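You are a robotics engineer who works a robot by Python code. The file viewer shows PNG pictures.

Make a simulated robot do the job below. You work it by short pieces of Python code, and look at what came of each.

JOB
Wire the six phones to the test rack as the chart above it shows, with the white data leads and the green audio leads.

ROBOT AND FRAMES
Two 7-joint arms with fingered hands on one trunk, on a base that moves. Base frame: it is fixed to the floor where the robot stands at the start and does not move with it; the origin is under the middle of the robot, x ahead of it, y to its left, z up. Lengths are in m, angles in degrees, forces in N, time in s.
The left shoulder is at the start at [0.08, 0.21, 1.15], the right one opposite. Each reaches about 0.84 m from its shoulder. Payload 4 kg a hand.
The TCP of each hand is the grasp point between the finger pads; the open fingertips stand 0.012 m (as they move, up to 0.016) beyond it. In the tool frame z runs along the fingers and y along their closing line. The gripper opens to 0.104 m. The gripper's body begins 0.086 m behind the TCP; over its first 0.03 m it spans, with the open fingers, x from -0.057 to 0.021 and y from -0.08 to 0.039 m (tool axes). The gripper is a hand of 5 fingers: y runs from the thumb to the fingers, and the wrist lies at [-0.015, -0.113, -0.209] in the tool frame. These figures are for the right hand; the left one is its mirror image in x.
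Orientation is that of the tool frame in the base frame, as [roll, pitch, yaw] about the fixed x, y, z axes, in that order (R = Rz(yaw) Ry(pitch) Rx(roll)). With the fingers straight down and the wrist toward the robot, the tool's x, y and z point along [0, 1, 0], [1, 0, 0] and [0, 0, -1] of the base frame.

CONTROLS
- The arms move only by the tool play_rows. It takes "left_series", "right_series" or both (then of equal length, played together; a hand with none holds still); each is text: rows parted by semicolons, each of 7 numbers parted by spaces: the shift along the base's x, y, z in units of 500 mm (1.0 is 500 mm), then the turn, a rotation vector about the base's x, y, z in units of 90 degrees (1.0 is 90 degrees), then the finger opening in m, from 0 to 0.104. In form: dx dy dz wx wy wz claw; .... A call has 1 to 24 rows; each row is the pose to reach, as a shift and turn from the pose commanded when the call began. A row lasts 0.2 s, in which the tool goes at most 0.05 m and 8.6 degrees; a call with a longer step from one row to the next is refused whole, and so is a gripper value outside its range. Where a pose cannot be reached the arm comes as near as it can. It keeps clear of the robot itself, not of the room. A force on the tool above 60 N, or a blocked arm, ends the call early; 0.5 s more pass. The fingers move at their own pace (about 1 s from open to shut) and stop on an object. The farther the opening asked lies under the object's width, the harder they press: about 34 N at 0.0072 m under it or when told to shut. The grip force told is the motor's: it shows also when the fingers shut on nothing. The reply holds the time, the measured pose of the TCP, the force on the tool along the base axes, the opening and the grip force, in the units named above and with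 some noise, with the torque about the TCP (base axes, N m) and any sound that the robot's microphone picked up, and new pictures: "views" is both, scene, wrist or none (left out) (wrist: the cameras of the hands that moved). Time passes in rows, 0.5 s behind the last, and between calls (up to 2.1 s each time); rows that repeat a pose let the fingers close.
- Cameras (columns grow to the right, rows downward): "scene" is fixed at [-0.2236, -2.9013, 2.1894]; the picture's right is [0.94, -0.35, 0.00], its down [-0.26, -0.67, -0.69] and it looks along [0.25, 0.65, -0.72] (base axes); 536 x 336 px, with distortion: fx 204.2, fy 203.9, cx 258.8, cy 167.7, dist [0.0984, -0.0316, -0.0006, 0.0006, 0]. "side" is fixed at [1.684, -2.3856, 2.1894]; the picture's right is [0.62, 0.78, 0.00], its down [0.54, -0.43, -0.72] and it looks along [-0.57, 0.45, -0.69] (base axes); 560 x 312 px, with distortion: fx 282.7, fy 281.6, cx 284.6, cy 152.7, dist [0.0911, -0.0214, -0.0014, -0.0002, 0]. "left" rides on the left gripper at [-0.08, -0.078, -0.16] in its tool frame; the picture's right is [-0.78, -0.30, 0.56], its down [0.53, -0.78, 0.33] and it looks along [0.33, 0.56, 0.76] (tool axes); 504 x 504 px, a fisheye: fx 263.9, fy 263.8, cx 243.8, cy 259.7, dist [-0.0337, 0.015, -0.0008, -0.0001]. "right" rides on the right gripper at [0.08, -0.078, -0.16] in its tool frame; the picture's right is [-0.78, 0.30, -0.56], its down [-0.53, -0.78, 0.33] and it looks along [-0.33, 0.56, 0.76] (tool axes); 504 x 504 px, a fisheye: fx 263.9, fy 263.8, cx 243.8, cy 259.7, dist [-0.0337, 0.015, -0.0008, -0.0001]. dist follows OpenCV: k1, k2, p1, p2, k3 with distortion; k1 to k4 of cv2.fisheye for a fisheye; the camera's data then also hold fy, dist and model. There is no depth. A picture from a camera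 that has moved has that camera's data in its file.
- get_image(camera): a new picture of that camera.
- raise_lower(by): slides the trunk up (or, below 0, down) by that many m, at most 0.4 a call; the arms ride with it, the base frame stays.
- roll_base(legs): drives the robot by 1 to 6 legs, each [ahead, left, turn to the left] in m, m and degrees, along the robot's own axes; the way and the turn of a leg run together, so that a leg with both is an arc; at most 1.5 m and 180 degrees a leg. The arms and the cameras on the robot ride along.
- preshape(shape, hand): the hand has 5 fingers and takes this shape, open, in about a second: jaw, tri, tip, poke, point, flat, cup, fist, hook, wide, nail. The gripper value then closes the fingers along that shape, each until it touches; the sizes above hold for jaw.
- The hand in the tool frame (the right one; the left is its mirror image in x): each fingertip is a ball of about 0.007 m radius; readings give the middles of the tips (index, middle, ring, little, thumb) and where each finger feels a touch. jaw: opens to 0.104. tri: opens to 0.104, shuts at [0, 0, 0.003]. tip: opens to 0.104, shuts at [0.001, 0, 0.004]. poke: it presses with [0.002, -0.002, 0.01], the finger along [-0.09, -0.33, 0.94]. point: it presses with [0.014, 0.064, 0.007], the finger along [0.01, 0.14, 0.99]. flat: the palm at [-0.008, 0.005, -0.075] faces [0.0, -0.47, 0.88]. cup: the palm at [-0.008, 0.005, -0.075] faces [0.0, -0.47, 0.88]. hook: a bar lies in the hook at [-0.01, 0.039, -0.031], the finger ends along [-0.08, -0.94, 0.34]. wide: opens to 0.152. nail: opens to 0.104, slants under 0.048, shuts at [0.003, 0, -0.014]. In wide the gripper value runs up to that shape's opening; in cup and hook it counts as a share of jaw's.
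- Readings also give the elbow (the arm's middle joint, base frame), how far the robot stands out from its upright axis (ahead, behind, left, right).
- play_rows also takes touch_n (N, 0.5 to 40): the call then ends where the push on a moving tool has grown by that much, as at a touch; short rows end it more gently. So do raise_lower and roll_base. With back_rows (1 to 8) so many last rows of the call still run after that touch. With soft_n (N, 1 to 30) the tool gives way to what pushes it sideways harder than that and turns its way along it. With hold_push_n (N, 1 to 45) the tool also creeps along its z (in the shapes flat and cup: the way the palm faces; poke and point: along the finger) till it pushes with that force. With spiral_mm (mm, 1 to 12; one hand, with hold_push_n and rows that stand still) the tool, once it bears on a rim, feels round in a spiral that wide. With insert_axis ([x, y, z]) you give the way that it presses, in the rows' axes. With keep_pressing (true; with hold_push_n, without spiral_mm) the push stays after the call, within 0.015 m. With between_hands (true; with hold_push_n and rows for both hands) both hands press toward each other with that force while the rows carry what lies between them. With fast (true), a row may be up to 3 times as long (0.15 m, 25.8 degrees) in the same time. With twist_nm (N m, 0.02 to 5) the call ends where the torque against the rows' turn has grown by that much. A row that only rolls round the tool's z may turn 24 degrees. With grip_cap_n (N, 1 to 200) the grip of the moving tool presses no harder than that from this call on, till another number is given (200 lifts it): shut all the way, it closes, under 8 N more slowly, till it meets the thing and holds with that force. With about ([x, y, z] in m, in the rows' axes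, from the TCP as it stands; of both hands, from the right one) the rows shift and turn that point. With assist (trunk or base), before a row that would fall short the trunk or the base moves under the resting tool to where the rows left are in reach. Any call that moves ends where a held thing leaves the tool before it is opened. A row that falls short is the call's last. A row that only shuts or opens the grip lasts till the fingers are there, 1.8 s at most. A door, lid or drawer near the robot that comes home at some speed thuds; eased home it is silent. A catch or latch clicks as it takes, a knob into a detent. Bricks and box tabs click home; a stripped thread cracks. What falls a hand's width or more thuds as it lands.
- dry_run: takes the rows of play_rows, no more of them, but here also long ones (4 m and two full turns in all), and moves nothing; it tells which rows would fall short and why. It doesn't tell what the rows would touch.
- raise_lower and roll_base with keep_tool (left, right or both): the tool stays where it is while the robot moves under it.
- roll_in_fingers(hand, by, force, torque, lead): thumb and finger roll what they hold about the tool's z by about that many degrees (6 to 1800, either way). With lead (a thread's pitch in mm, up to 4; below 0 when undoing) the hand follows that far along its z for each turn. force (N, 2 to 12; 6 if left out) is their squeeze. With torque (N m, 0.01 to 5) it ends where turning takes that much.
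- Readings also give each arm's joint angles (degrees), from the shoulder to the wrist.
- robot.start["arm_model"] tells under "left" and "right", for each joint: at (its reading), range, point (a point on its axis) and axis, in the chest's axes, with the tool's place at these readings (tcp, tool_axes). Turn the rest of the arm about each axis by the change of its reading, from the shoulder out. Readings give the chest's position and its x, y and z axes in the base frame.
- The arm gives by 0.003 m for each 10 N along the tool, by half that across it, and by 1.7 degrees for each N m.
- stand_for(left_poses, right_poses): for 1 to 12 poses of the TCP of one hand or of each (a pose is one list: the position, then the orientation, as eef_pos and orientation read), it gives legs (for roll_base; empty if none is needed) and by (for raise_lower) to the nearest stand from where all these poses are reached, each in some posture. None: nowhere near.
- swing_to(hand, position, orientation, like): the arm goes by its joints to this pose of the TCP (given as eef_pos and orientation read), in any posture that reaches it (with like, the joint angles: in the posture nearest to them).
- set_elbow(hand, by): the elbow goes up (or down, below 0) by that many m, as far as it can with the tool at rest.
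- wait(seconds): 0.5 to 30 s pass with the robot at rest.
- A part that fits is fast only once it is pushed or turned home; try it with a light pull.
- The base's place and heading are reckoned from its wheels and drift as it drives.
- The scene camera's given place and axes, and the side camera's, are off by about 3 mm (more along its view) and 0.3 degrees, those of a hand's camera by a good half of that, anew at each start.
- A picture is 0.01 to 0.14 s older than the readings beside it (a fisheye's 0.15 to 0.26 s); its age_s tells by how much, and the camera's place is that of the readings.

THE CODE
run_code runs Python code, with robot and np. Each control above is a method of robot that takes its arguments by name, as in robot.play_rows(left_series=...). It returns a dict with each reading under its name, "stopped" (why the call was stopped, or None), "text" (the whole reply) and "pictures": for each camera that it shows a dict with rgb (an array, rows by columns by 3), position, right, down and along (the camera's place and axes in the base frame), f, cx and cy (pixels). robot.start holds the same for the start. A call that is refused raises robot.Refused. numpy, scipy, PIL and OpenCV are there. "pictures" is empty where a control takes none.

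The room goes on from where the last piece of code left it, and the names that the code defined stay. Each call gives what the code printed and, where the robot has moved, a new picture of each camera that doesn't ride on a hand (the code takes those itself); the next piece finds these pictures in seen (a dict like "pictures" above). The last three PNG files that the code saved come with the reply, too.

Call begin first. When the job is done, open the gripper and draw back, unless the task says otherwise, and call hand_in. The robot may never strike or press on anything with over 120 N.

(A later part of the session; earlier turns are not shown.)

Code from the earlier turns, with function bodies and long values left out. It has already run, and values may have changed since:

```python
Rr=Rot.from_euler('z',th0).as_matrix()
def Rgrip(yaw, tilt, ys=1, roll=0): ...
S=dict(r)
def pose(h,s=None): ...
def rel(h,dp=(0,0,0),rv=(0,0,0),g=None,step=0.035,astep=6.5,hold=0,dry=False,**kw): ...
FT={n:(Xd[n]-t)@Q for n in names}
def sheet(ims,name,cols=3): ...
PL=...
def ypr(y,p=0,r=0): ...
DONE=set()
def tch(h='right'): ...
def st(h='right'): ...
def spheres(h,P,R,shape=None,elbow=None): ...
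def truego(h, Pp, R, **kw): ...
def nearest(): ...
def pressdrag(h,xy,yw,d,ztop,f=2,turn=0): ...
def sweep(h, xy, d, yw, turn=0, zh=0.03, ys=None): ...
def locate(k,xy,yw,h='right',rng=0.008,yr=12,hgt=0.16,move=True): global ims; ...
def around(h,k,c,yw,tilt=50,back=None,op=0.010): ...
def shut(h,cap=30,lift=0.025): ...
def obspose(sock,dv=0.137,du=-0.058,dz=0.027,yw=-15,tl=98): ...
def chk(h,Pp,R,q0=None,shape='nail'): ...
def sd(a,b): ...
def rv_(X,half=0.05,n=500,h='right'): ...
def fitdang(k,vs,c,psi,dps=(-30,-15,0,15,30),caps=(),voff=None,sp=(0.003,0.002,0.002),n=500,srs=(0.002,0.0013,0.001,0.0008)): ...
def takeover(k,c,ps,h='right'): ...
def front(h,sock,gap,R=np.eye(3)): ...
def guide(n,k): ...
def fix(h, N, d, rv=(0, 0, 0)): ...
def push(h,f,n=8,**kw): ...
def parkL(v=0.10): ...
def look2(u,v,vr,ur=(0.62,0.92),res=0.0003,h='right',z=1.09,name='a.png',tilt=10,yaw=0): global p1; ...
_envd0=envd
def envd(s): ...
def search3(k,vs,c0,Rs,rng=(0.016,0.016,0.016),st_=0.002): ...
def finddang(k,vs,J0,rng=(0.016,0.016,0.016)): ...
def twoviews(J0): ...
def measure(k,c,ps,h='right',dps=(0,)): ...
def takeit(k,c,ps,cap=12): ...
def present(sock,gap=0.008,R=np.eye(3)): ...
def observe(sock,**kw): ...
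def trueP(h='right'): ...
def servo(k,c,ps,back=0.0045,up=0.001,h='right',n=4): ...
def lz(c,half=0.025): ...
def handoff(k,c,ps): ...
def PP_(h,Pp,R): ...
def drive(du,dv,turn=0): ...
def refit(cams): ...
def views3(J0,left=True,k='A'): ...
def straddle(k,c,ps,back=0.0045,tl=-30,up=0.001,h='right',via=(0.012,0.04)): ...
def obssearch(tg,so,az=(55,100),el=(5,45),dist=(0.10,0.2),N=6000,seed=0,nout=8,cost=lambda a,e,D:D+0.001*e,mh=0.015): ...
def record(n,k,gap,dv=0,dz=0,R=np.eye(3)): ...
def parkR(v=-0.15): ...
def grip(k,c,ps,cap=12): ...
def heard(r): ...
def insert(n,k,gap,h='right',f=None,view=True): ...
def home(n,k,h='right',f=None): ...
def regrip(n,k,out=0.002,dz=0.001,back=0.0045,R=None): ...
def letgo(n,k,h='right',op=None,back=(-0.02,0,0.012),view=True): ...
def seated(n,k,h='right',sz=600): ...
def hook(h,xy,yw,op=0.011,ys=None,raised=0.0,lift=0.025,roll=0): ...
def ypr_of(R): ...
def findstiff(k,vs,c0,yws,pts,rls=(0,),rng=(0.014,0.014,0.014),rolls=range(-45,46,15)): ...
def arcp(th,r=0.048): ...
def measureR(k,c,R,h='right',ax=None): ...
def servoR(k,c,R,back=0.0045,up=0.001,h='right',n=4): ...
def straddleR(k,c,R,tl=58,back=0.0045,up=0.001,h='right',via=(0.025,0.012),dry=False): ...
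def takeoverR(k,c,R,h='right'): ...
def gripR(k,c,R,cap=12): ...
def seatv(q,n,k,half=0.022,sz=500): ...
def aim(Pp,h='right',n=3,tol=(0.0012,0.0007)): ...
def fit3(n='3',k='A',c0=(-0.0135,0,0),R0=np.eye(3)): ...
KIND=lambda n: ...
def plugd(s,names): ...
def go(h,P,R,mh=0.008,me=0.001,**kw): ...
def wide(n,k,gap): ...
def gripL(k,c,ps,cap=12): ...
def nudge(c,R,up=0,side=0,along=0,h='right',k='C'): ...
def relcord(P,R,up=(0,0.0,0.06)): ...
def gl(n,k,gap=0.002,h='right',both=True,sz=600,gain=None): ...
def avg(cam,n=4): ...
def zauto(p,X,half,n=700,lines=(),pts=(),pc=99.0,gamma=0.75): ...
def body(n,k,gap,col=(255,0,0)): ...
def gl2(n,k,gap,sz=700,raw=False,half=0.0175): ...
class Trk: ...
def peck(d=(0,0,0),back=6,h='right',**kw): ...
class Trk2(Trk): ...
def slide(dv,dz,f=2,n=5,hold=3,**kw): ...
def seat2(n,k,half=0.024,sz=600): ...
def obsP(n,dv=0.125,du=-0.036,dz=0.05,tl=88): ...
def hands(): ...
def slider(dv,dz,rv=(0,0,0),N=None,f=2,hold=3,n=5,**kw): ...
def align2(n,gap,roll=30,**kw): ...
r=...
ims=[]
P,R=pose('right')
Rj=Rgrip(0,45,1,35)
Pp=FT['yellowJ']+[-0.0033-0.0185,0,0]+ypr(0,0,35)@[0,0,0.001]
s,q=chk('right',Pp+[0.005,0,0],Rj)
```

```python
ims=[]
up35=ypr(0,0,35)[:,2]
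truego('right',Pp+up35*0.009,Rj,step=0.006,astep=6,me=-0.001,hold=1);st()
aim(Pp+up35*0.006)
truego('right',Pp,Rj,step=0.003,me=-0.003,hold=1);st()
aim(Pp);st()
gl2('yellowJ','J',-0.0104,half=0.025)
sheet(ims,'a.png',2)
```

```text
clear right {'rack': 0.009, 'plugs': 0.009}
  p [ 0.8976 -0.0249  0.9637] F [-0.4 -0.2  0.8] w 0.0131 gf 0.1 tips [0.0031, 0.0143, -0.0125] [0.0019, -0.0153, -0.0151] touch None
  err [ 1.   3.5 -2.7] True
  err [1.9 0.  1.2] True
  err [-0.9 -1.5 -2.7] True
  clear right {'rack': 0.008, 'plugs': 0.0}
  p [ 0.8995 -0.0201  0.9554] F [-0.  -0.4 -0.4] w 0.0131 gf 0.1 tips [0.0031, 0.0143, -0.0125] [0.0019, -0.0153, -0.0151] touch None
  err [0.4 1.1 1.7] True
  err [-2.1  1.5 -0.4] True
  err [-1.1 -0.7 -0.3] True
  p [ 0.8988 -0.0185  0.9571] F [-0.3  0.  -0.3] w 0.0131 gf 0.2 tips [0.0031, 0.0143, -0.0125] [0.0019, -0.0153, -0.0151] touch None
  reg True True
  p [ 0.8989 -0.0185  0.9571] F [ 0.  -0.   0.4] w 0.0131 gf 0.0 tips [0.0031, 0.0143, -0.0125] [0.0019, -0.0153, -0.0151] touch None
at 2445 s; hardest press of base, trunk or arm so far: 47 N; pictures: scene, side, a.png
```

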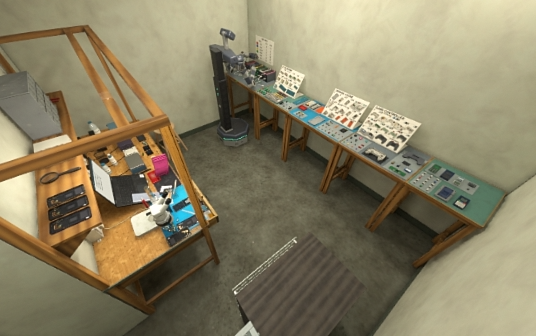

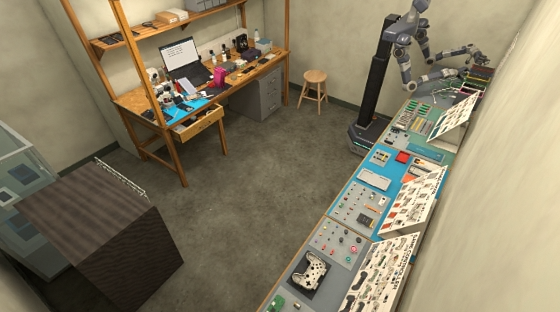

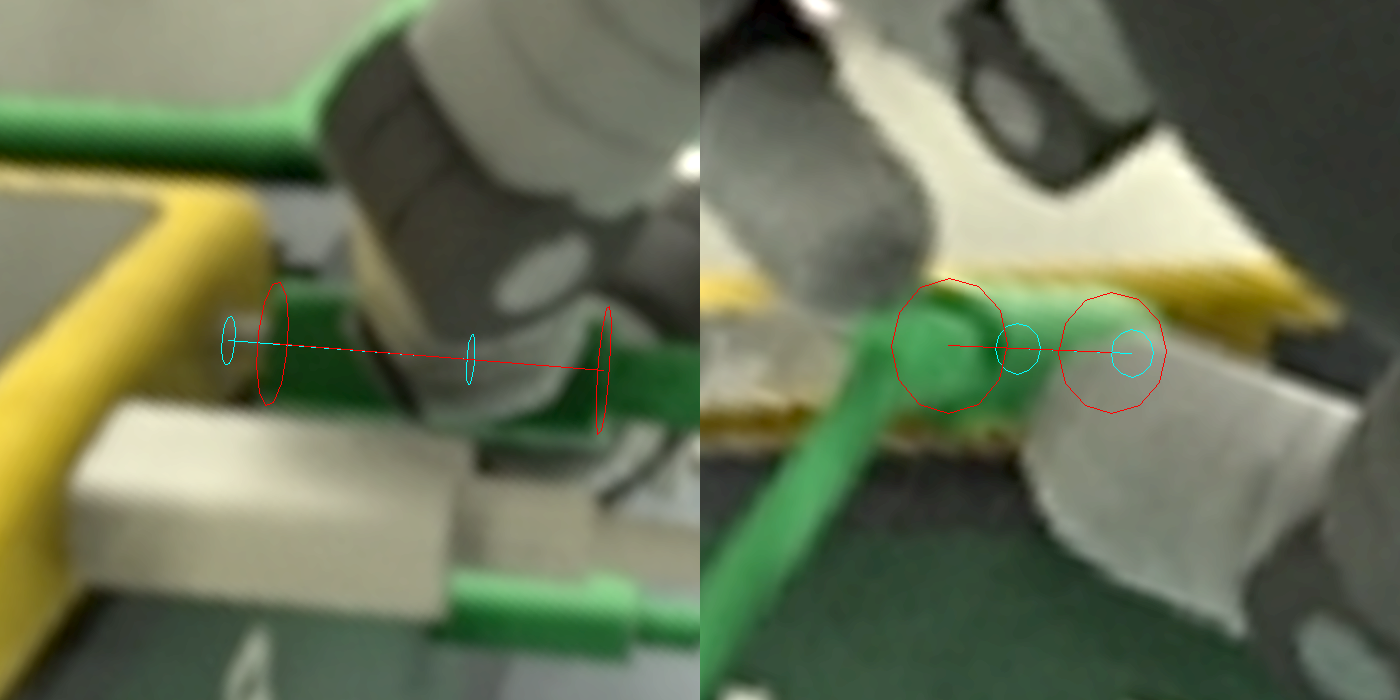

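```python
ims=[]
rel('right',g=0,hold=4,grip_cap_n=6);st()
rel('right',hold=3,grip_cap_n=14);st()
F=Rr.T@np.array(S['right_mean force'])
if np.abs(F[1:]).max()<2.5 and tch('right') and tch('right')[0] and tch('right')[4]:
    r=push('right',7,6,grip_cap_n=19);st()
    if not heard(r): r=push('right',12,7,grip_cap_n=25);st()
    print(heard(r))
gl2('yellowJ','J',-0.0137,half=0.025)
sheet(ims,'a.png',2)
```

```text
p [ 0.8985 -0.0183  0.9571] F [0.5 0.3 0.1] w 0.0042 gf 6.1 tips [0.0048, 0.0085, -0.0134] [0.0027, -0.0114, -0.0159] touch [[0.0009, 0.0035, -0.0106], None, None, None, [0.004, -0.0054, -0.0148]]
  p [ 0.8981 -0.019   0.9559] F [0.7 0.3 0.3] w 0.0028 gf 7.8 tips [0.0064, 0.0076, -0.013] [0.0025, -0.0113, -0.0149] touch [[0.0044, 0.0027, -0.0118], None, None, None, [0.003, -0.0058, -0.0129]]
  push 7 moved mm [1.3 2.1 1. ] F [-5.6  0.5  0. ] w 0.0033 gf 18.7
  p [ 0.8994 -0.0169  0.9569] F [-5.6  0.5  0. ] w 0.0033 gf 18.7 tips [0.0039, 0.0075, -0.0132] [0.0031, -0.0128, -0.0146] touch [[0.0009, 0.0018, -0.01], None, None, None, [0.002, -0.0061, -0.0121]]
  push 12 moved mm [-0.4  1.7 -0.6] F [-10.7   0.9   0.3] w 0.0034 gf 25.7
  p [ 0.8989 -0.0152  0.9563] F [-10.7   0.9   0.3] w 0.0034 gf 25.7 tips [0.0039, 0.0075, -0.0132] [0.0041, -0.0102, -0.0166] touch [[0.0009, 0.0021, -0.0104], None, None, None, [0.0026, -0.0066, -0.0125]]
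False
  reg True True
  p [ 0.9011 -0.0161  0.9556] F [-10.9   1.   -0.1] w 0.0037 gf 25.0 tips [0.0042, 0.0069, -0.013] [0.0041, -0.0102, -0.0166] touch [[0.0009, 0.0022, -0.0112], None, None, None, [0.003, -0.0065, -0.0142]]
at 2452 s; hardest press of base, trunk or arm so far: 47 N; pictures: scene, side, a.png
```

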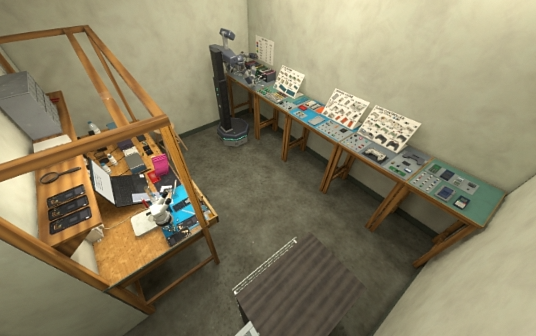

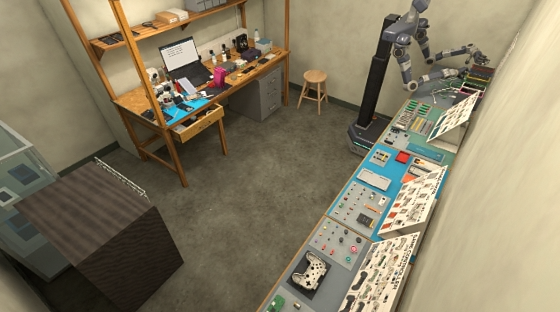

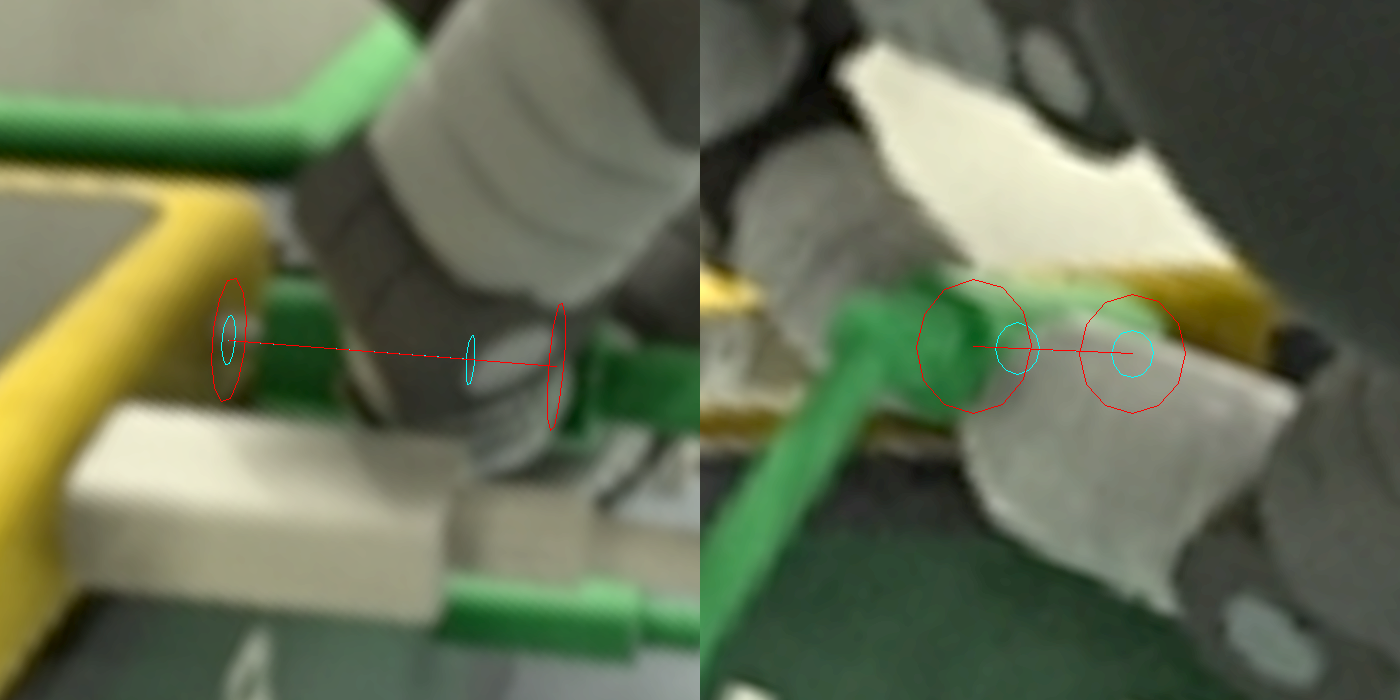

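```python
ims=[]
r=push('right',15,7);st();print(heard(r))
gl2('yellowJ','J',-0.0137,half=0.025)
sheet(ims,'a.png',2)
```

```text
> heard: snap
  push 15 moved mm [10.8 -1.   0.9] F [-10.7   0.4   0.1] w 0.0 gf 25.3
  p [ 0.9118 -0.0171  0.9565] F [-10.7   0.4   0.1] w 0.0 gf 25.3 tips [0.0056, 0.0025, -0.0157] [0.0033, -0.0077, -0.0174] touch [[0.0062, 0.0206, -0.0136], None, None, None, None]
True
  reg True True
  p [ 0.9113 -0.0174  0.9567] F [-8.7  0.   0.3] w 0.0 gf 25.2 tips [0.0044, 0.0021, -0.014] [0.0039, -0.0069, -0.0158] touch [[0.0048, 0.0211, -0.0152], None, None, None, None]
at 2456 s; hardest press of base, trunk or arm so far: 47 N; pictures: scene, side, a.png
```

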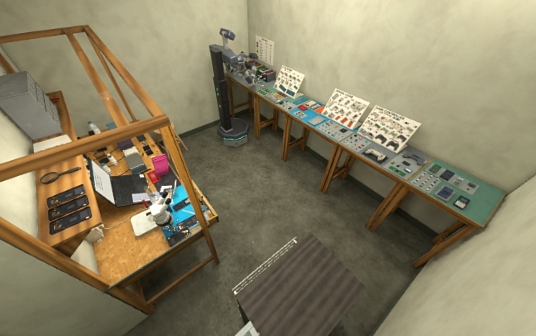

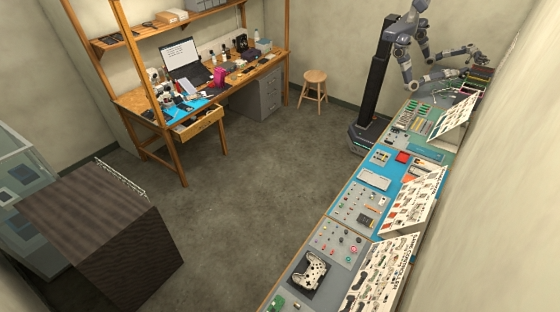

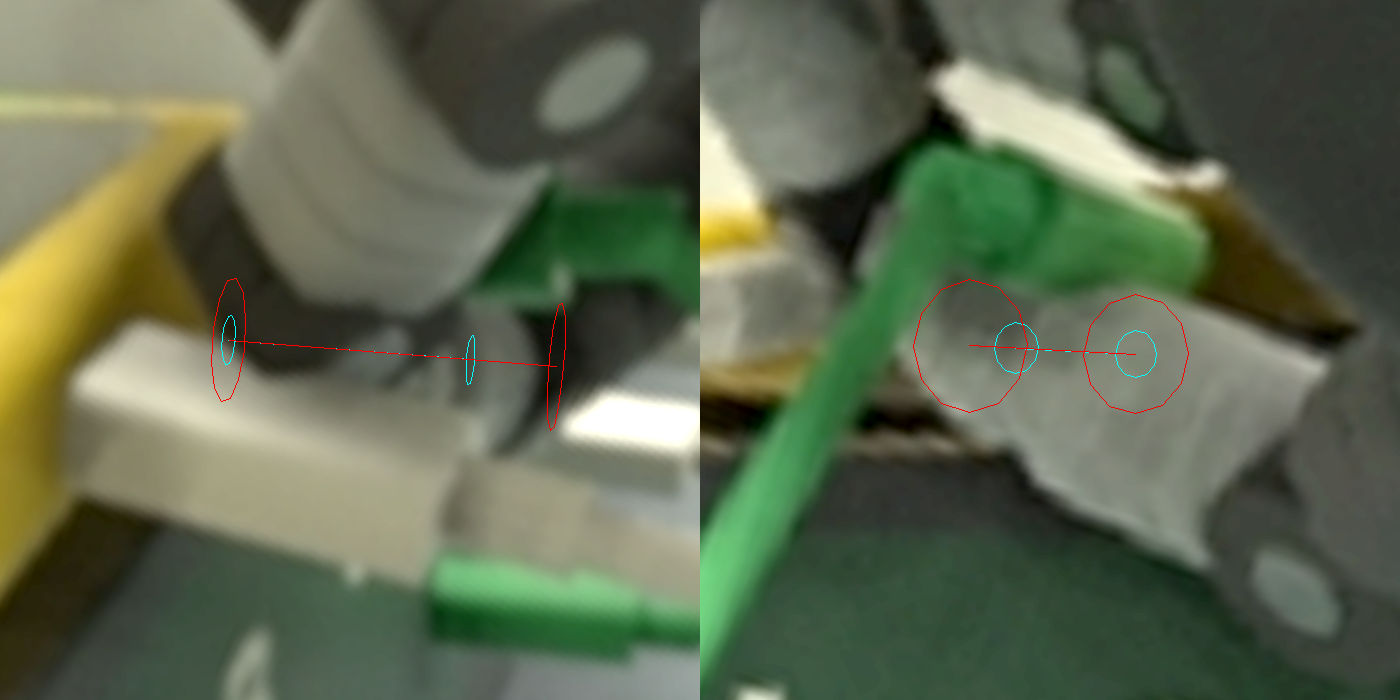

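```python
ims=[]
ims.append(zauto(gl.q,FT['yellowC']+[0.02,0,0],0.08,700));ims.append(zauto(gl.p,FT['yellowJ']+[0.0,0,0],0.07,700))
print(S['right_fingertips'],tch('right'))
sheet(ims,'a.png',2)
```

```text
[[0.0044, 0.0021, -0.014], [-0.0099, -0.001, -0.0596], [-0.0243, -0.0049, -0.0642], [-0.037, -0.0054, -0.0703], [0.0039, -0.0069, -0.0158]] [[0.0048, 0.0211, -0.0152], None, None, None, None]
at 2456 s; hardest press of base, trunk or arm so far: 47 N; pictures: a.png
```

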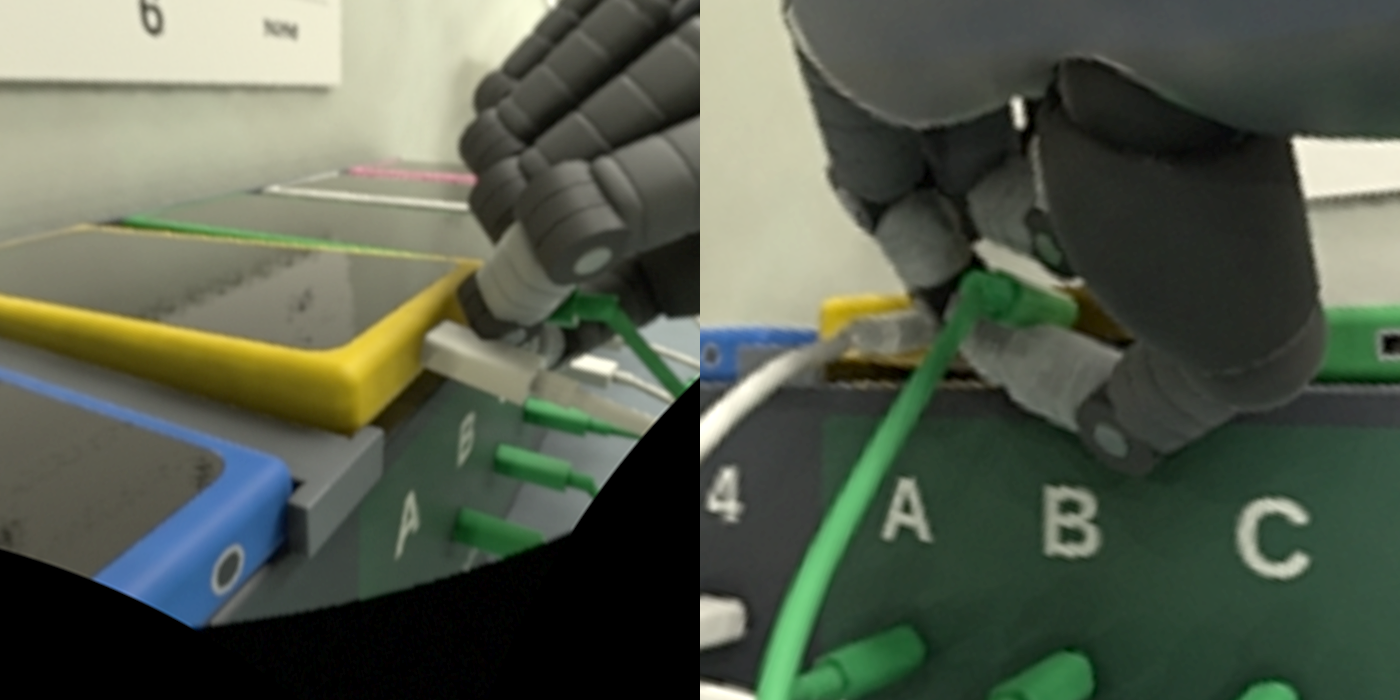

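```python
ims=[]
rel('right',[-0.004,0,0],step=0.001,hold=2,grip_cap_n=8);st();rv_(FT['yellowJ'],0.04,500,'left')
for g in (0.004,0.008,0.013):
    rel('right',[-0.001,0,0],g=g,hold=2,grip_cap_n=5);st();rv_(FT['yellowJ'],0.04,500,'left')
rv_(FT['yellowJ'],0.05,500,'right')
sheet(ims,'a.png',3)
```

```text
p [ 0.9101 -0.0175  0.9579] F [-3.5  0.2 -0.2] w 0.0 gf 8.4 tips [0.0059, 0.0029, -0.0138] [0.0039, -0.0069, -0.0158] touch [[0.0122, 0.0192, -0.009], None, None, None, None]
  p [ 0.9099 -0.0171  0.9579] F [-2.6  0.5 -0.8] w 0.0063 gf 1.0 tips [0.0027, 0.0113, -0.0136] [0.0032, -0.0092, -0.015] touch [None, None, None, None, [-0.0019, -0.0139, -0.0129]]
  p [ 0.9104 -0.0185  0.9569] F [-0.9  0.1 -1.2] w 0.0072 gf 0.1 tips [0.0037, 0.0108, -0.0139] [0.0036, -0.0104, -0.0147] touch [None, None, None, None, [0.001, -0.0057, -0.0162]]
  p [ 0.9096 -0.0173  0.9572] F [-0.1 -0.6 -0.5] w 0.0118 gf 0.1 tips [0.0036, 0.0124, -0.0139] [0.0043, -0.0123, -0.0158] touch None
at 2462 s; hardest press of base, trunk or arm so far: 47 N; pictures: scene, side, a.png
```

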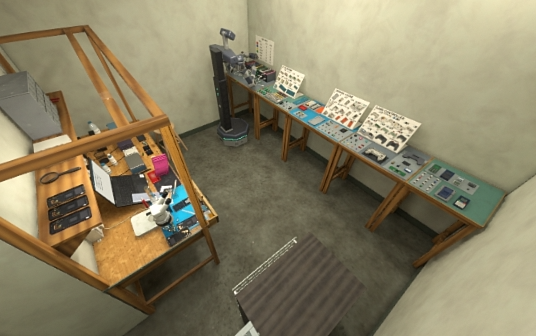

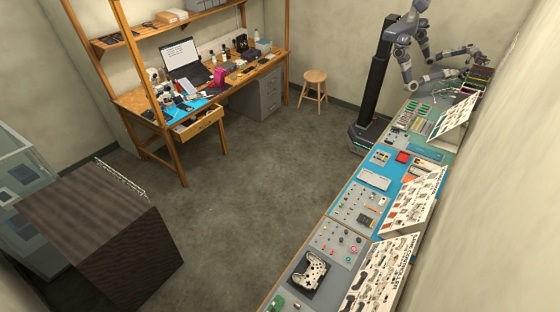

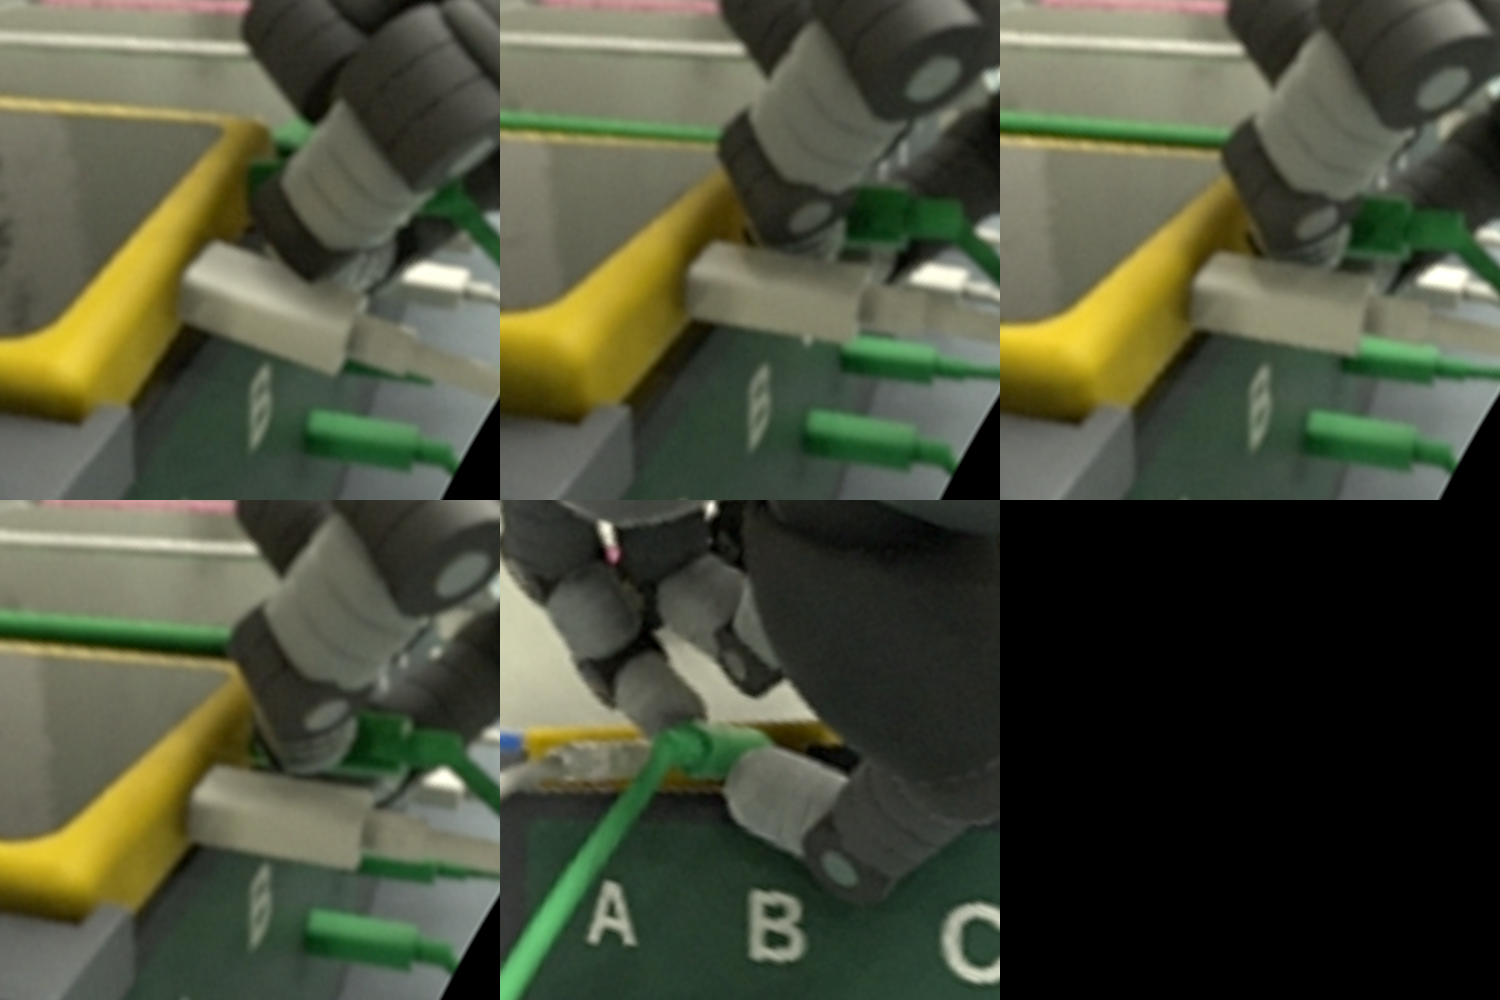

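```python
ims=[]
rel('right',[-0.004,0,0]+up35*0.006,step=0.003,hold=1);st()
rel('right',[-0.012,0,0]+up35*0.022,step=0.006,hold=1);st();DONE.add('yellowJ')
q=avg('left',3);p=avg('right',3)
L=body('yellowJ','J',-PL['J']['l'],(0,255,255))+body('yellowC','C',-PL['C']['l'],(0,255,255))
ims.append(zauto(q,FT['yellowJ']+[-0.008,0.01,0],0.028,700,lines=L));ims.append(zauto(p,FT['yellowJ']+[-0.008,0.01,0],0.035,700,lines=L))
ims.append(zauto(q,FT['yellowC']+[0.02,0,0],0.08,700));ims.append(zauto(p,FT['yellowJ']+[0.0,0,0],0.09,700))
sheet(ims,'a.png',2)
```

```text
p [ 0.9058 -0.0232  0.961 ] F [ 0.6  0.7 -0.8] w 0.0133 gf 0.1 tips [0.0029, 0.0141, -0.0141] [0.0028, -0.0143, -0.0165] touch None
  p [ 0.8922 -0.0353  0.9797] F [-0.1  0.4  0.2] w 0.0133 gf 0.1 tips [0.0029, 0.0141, -0.0141] [0.0018, -0.0143, -0.0146] touch None
at 2466 s; hardest press of base, trunk or arm so far: 47 N; pictures: scene, side, a.png
```

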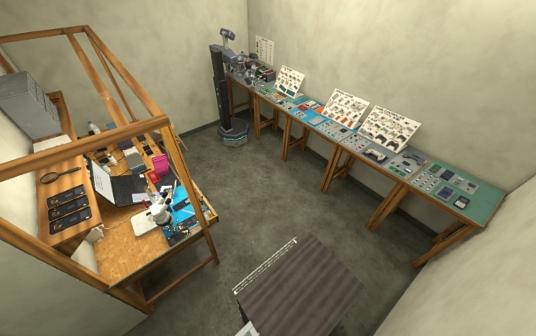

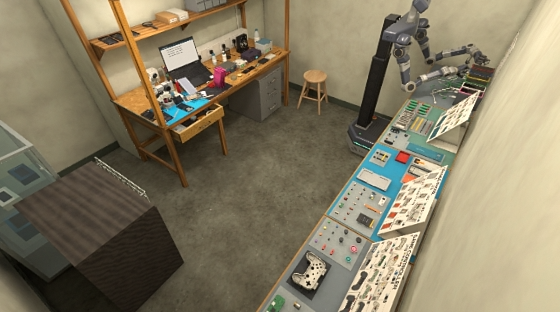

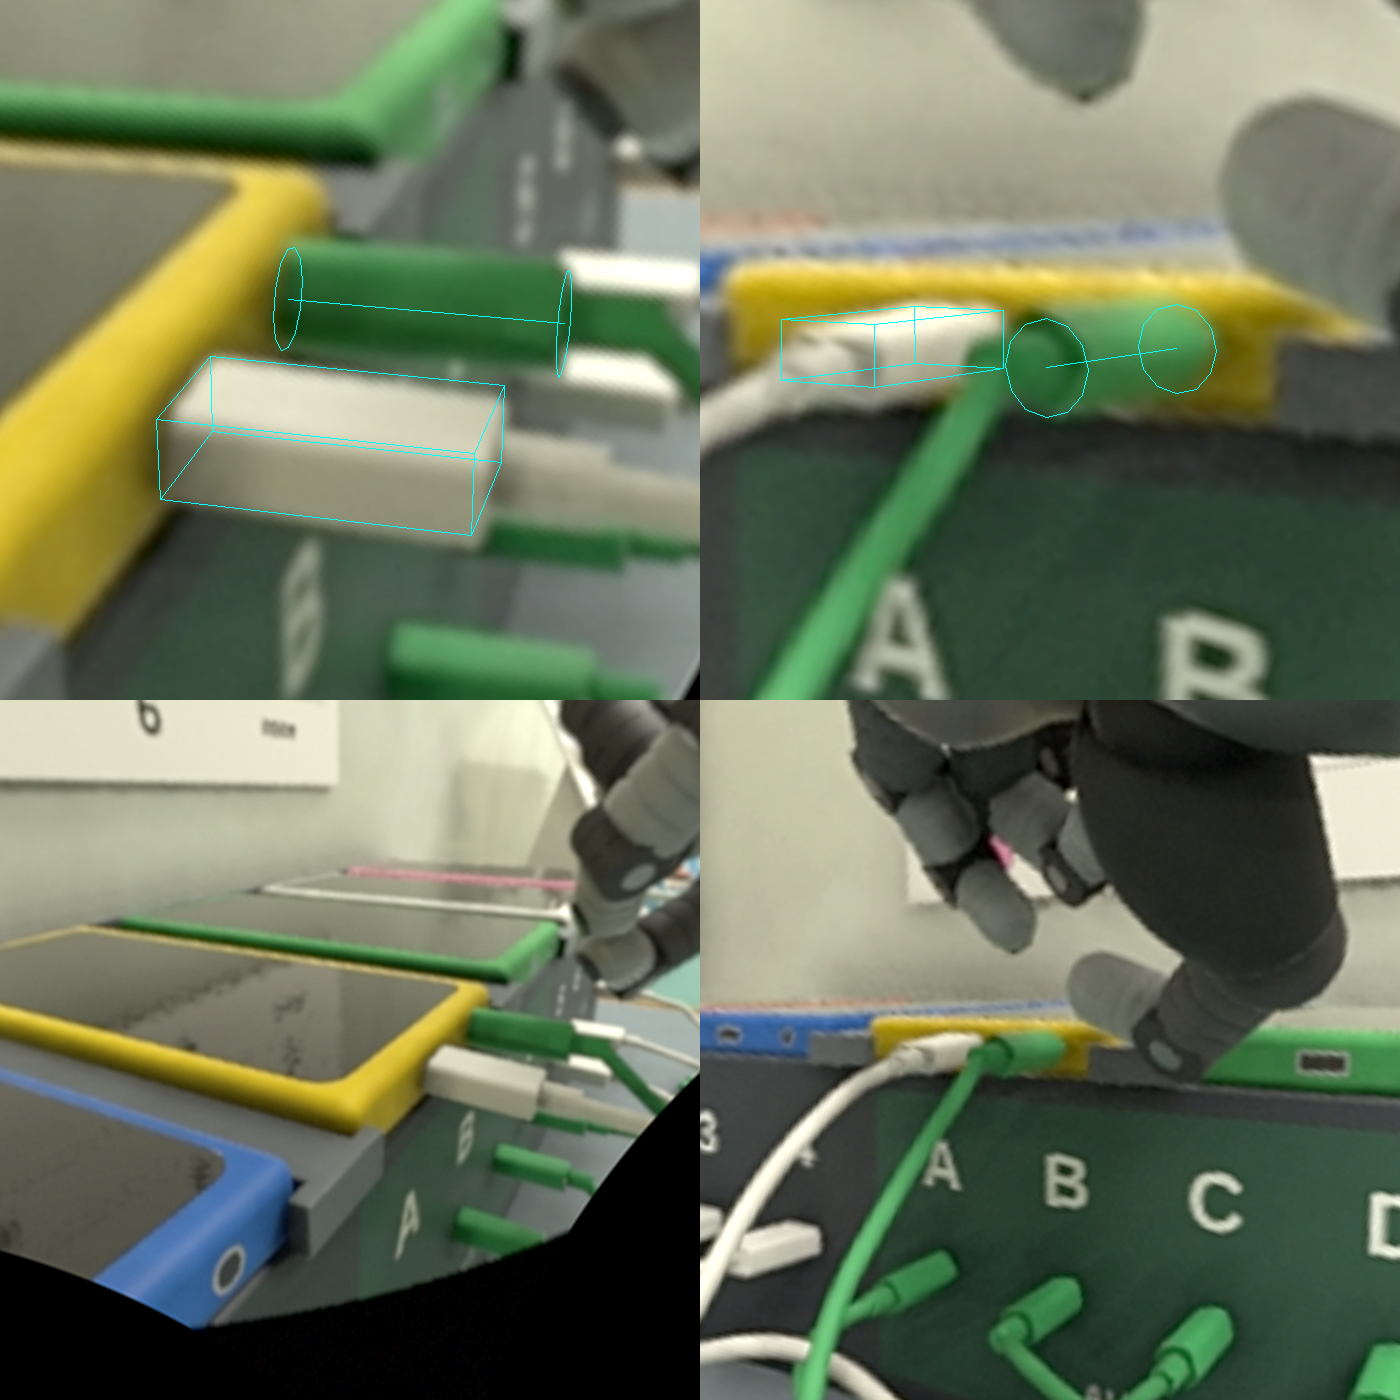

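```python
ims=[]
def envd(s):
    d=_envd0(s);m=9
    for n in DONE:
        if n.endswith('J') or n in 'ABCD':
            a=FT[n];t=np.clip(a[0]-s[:,0],0,0.024);dd=np.linalg.norm(s[:,:3]-(a-t[:,None]*[1,0,0]),axis=1)-s[:,3]-0.0045
            t=np.clip(a[0]-s[:,0],0,0.032);dd=np.minimum(dd,np.linalg.norm(s[:,:3]-(a-t[:,None]*[1,0,0]),axis=1)-s[:,3]-0.0025);m=min(m,dd.min())
        else:
            lo=FT[n]+[-0.026,-0.007,-0.004];hi=FT[n]+[0,0.007,0.004]
            m=min(m,(np.linalg.norm(np.maximum(0,np.maximum(lo-s[:,:3],s[:,:3]-hi)),axis=1)-s[:,3]).min())
    d['plugs']=m;return d
DONE.discard('yellowC')
Pc=FT['yellowC']+[-0.0305,-0.0004,0.0]
for rl in (-25,-32,-40):
    Rc=Rgrip(0,45,1,rl);s,q=chk('right',Pc+ypr(0,0,rl)[:,2]*0.001,Rc);print('   hands',round(sd(s,spheres('left',*pose('left'))),3))
```

```text
right e 0.0 m 43.0 [-26.  64. -50.  57.  21. -72. -46.] elb [ 0.65 -0.3   1.06] {'rack': 0.019, 'plugs': 0.002}
   hands 0.024
right e 0.0 m 39.5 [-30.  67. -52.  51.  21. -76. -48.] elb [ 0.65 -0.29  1.08] {'rack': 0.019, 'plugs': 0.004}
   hands 0.015
right e 0.0 m 36.4 [-35.  71. -53.  43.  21. -79. -51.] elb [ 0.65 -0.26  1.1 ] {'rack': 0.017, 'plugs': 0.007}
   hands 0.007
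at 2466 s; hardest press of base, trunk or arm so far: 47 N; pictures: none, as the robot has not moved
```

```python
ims=[]
Pl,Rl=obspose('yellowC',dv=0.14,du=-0.04,dz=0.05,tl=88);go('left',Pl,Rl,hold=1)
Rc=Rgrip(0,45,1,-32);upc=ypr(0,0,-32)[:,2]
truego('right',Pc+[-0.006,-0.005,0.045],Rgrip(0,45,1,0),step=0.01)
truego('right',Pc+upc*0.025,Rc,step=0.01,hold=1);aim(Pc+upc*0.025,n=2)
P,R=pose('right');go('right',P-upc*0.024,R,step=0.004,hold=1,me=-0.001);st();aim(Pc+upc*0.001);st();print(hands())
gl2('yellowC','C',-0.0051,half=0.03)
sheet(ims,'a.png',2)
```

```text
clear right {'rack': 0.019, 'plugs': 0.018, 'hand': 0.008}
  clear right {'rack': 0.02, 'hand': 0.009}
  err [-0.2 -0.8  0.3] True
  err [-1.2 -0.1  0.1] True
  clear right {'rack': 0.017, 'plugs': 0.004}
  p [ 0.8902 -0.0023  0.9538] F [-0.3  0.3  0.5] w 0.0133 gf 0.0 tips [0.0029, 0.0141, -0.0141] [0.0018, -0.0143, -0.0146] touch None
  err [-0.1  1.7  1.6] True
  err [-0.1  0.1  0.3] True
  p [ 0.8898 -0.0008  0.9558] F [-0.2  0.2  0.5] w 0.0133 gf 0.1 tips [0.0029, 0.0141, -0.0141] [0.0018, -0.0143, -0.0146] touch None
0.037
  reg True True
  p [ 0.8897 -0.0007  0.9557] F [-0.4  0.1 -0.4] w 0.0133 gf 0.1 tips [0.0029, 0.0141, -0.0141] [0.0018, -0.0143, -0.0146] touch None
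at 2476 s; hardest press of base, trunk or arm so far: 47 N; pictures: scene, side, a.png
```

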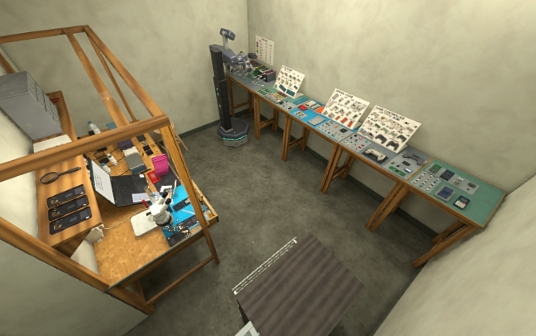

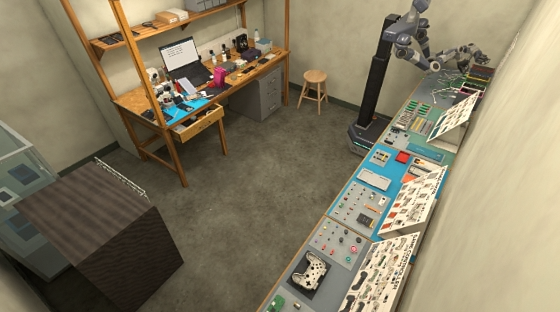

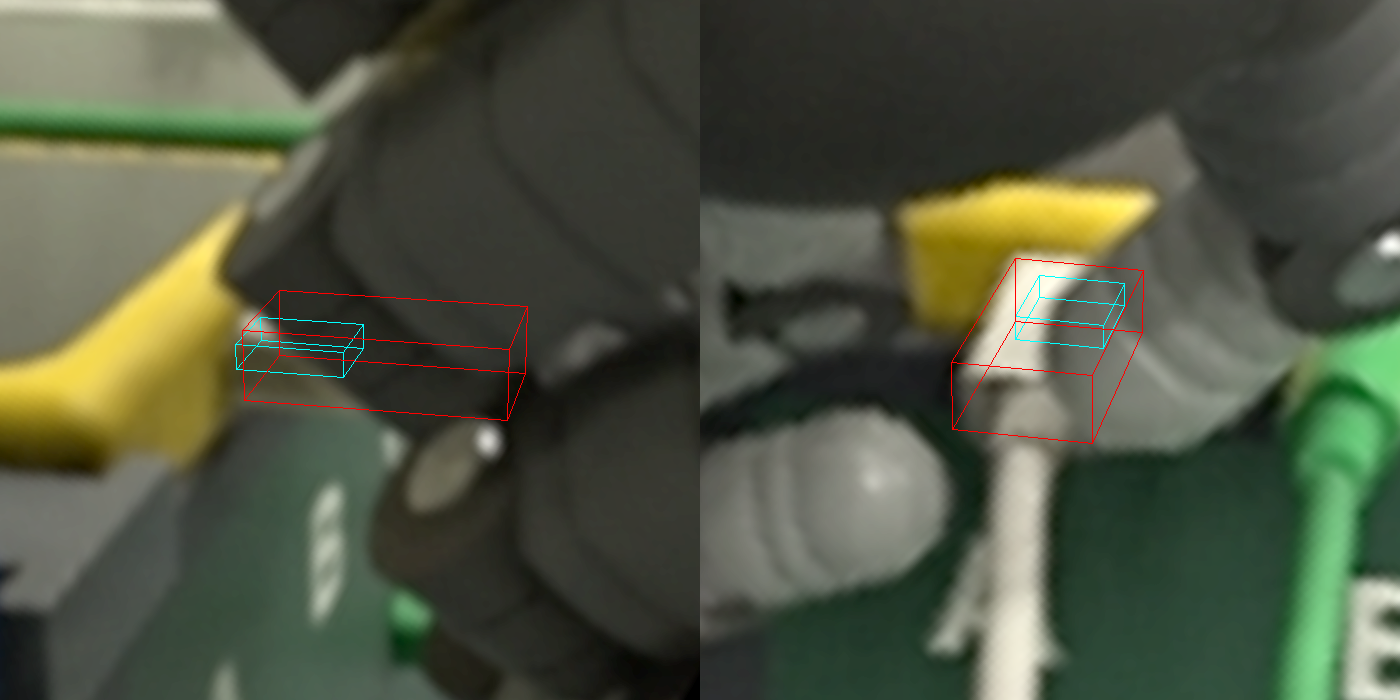

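```python
ims=[]
def Fm(h='right'): return Rr.T@np.array(S.get(h+'_mean force',S[h+'_contact_force']))
def shove(d,dv=0,dz=0,**kw):
    r=rel('right',np.array([d,dv,dz])*1e-3,step=0.0006,hold=3,**kw);print('  shove',d,'F',Fm().round(1),'w',S['right_grip_width'],'gf',S['right_grasp_force'],'snap' if heard(r) else '',[t for t in (tch('right') or []) if t]);return r
rel('right',g=0,hold=4,grip_cap_n=6);st()
rel('right',hold=3,grip_cap_n=10);st();rv_(FT['yellowC']+[-0.02,0,0],0.022,600)
for i in range(3):
    r=shove(1.5)
    if heard(r) or Fm()[0]<-7.5 or np.abs(Fm()[1:]).max()>3: break
gl2('yellowC','C',-0.0063,half=0.022,sz=600)
sheet(ims,'a.png',3)
```

```text
p [ 0.8898 -0.0008  0.9557] F [ 0.1 -0.2 -0.1] w 0.0071 gf 6.1 tips [0.0039, 0.0091, -0.0138] [0.0035, -0.0125, -0.0149] touch [[-0.0004, 0.004, -0.0092], None, None, None, [0.0003, -0.0068, -0.0069]]
  p [ 0.8896 -0.0009  0.9559] F [-0.  -0.   0.4] w 0.0063 gf 10.0 tips [0.0039, 0.0091, -0.0138] [0.0035, -0.0125, -0.0149] touch [[-0.0005, 0.0042, -0.0085], None, None, None, [-0.0001, -0.0076, -0.0076]]
  shove 1.5 F [-4.  -0.6 -0.2] w 0.0063 gf 10.0  [[-0.0014, 0.0045, -0.0073], [0.0004, -0.007, -0.0062]]
  shove 1.5 F [-5.4 -1.1  0.3] w 0.0064 gf 9.9  [[-0.0006, 0.0043, -0.0079], [-0.0004, -0.0071, -0.0066]]
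  shove 1.5 F [-3.1 -0.3  0.3] w 0.0064 gf 10.2  [[-0.0014, 0.0045, -0.0089], [0.0013, -0.0072, -0.0088]]
  reg True True
  p [0.8939 0.0006 0.9572] F [-2.7 -0.1  0.1] w 0.0064 gf 9.7 tips [0.0039, 0.0091, -0.0138] [0.0036, -0.0115, -0.0153] touch [[-0.0006, 0.0043, -0.0088], None, None, None, [0.0004, -0.0069, -0.0077]]
at 2483 s; hardest press of base, trunk or arm so far: 47 N; pictures: scene, side, a.png
```

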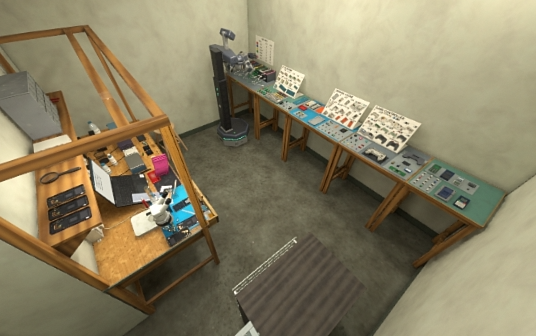

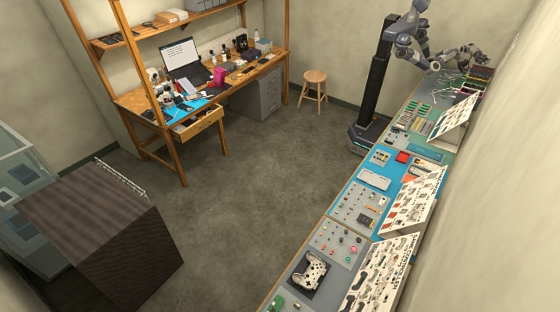

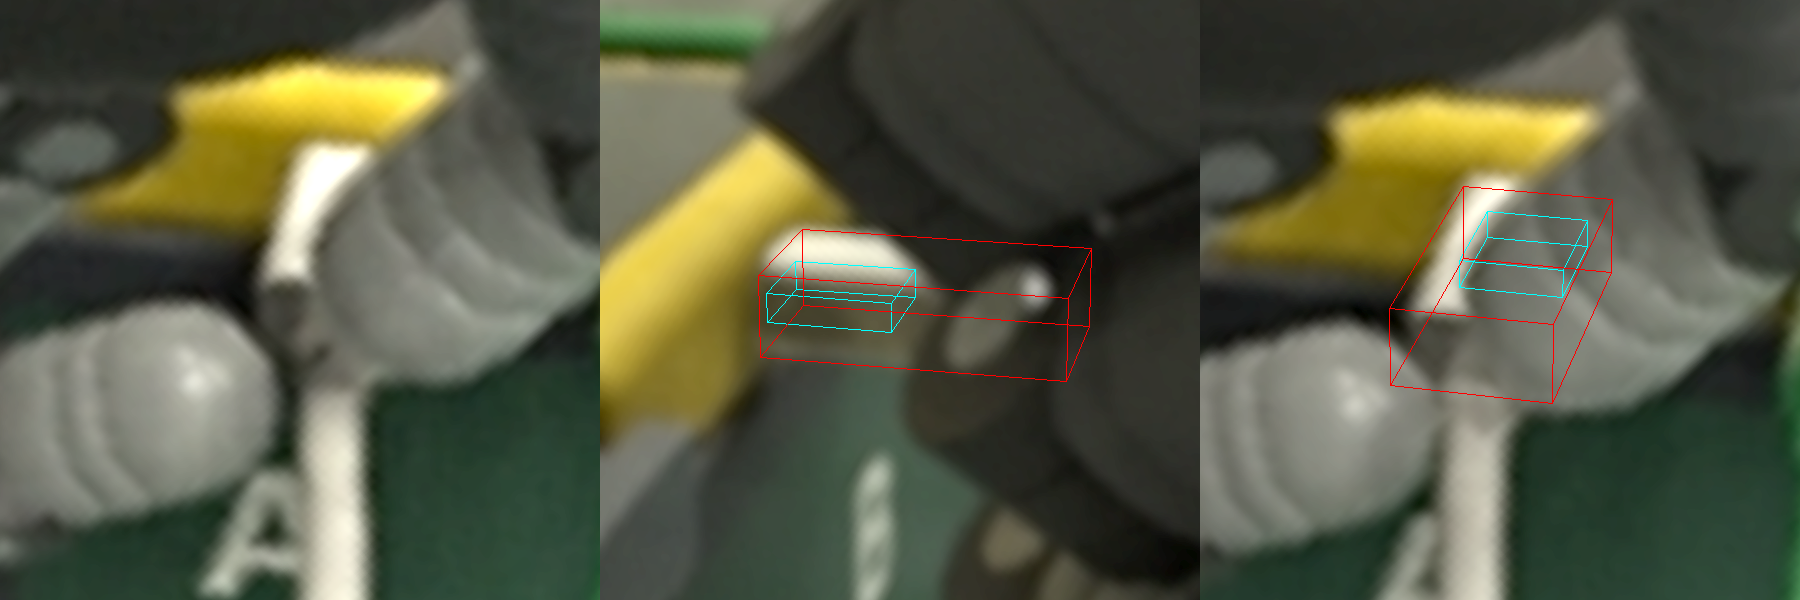

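```python
ims=[]
for i in range(3):
    r=shove(1.3)
    if Fm()[0]<-7.5 or np.abs(Fm()[1:]).max()>3: break
gl2('yellowC','C',-0.0063,half=0.022,sz=600)
shove(-2.5);rel('right',g=0.013,hold=2);st()
rel('right',[-0.004,0,0]+upc*0.03,step=0.005,hold=1);st();DONE.add('yellowC')
P,R=pose('right');go('right',P+[-0.02,-0.03,0.01],Rgrip(0,45,1,0),hold=1)
q=avg('left',3);p=avg('right',3)
L=body('yellowJ','J',-PL['J']['l'],(0,255,255))+body('yellowC','C',-PL['C']['l'],(0,255,255))
ims.append(zauto(q,FT['yellowJ']+[-0.008,0.015,0],0.028,600,lines=L));ims.append(zauto(p,FT['yellowJ']+[-0.008,0.015,0],0.035,600,lines=L))
sheet(ims,'a.png',2)
```

```text
shove 1.3 F [-4.4  0.3  0.1] w 0.0064 gf 10.3  [[-0.0014, 0.004, -0.0094], [0.001, -0.007, -0.0088]]
  shove 1.3 F [-6.7 -0.5  0.2] w 0.0065 gf 10.0  [[-0.001, 0.0039, -0.009], [0.0014, -0.0068, -0.0081]]
  shove 1.3 F [-8.5 -0.1  1.1] w 0.0064 gf 10.2  [[0.0, 0.0034, -0.0093], [0.0007, -0.0072, -0.0078]]
  reg True True
  p [0.894  0.0013 0.9556] F [-8.5 -0.2  0.8] w 0.0064 gf 9.4 tips [0.0033, 0.0089, -0.0138] [0.0036, -0.0115, -0.0153] touch [[-0.0002, 0.0042, -0.0094], None, None, None, [-0.0001, -0.0072, -0.0082]]
  shove -2.5 F [-3.9  0.1  0.8] w 0.0057 gf 9.6  [[0.0005, 0.005, -0.009], [0.002, -0.0075, -0.0085]]
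  p [0.8966 0.001  0.9567] F [-1.3  0.3 -0. ] w 0.0131 gf 0.1 tips [0.0025, 0.0139, -0.0127] [0.0035, -0.0144, -0.0149] touch None
  p [0.892  0.0177 0.981 ] F [0.  0.4 0.6] w 0.0132 gf 0.0 tips [0.0025, 0.0139, -0.0127] [0.0025, -0.0145, -0.0148] touch None
  clear right {'plugs': 0.016, 'hand': 0.016}
at 2496 s; hardest press of base, trunk or arm so far: 47 N; pictures: scene, side, a.png
```

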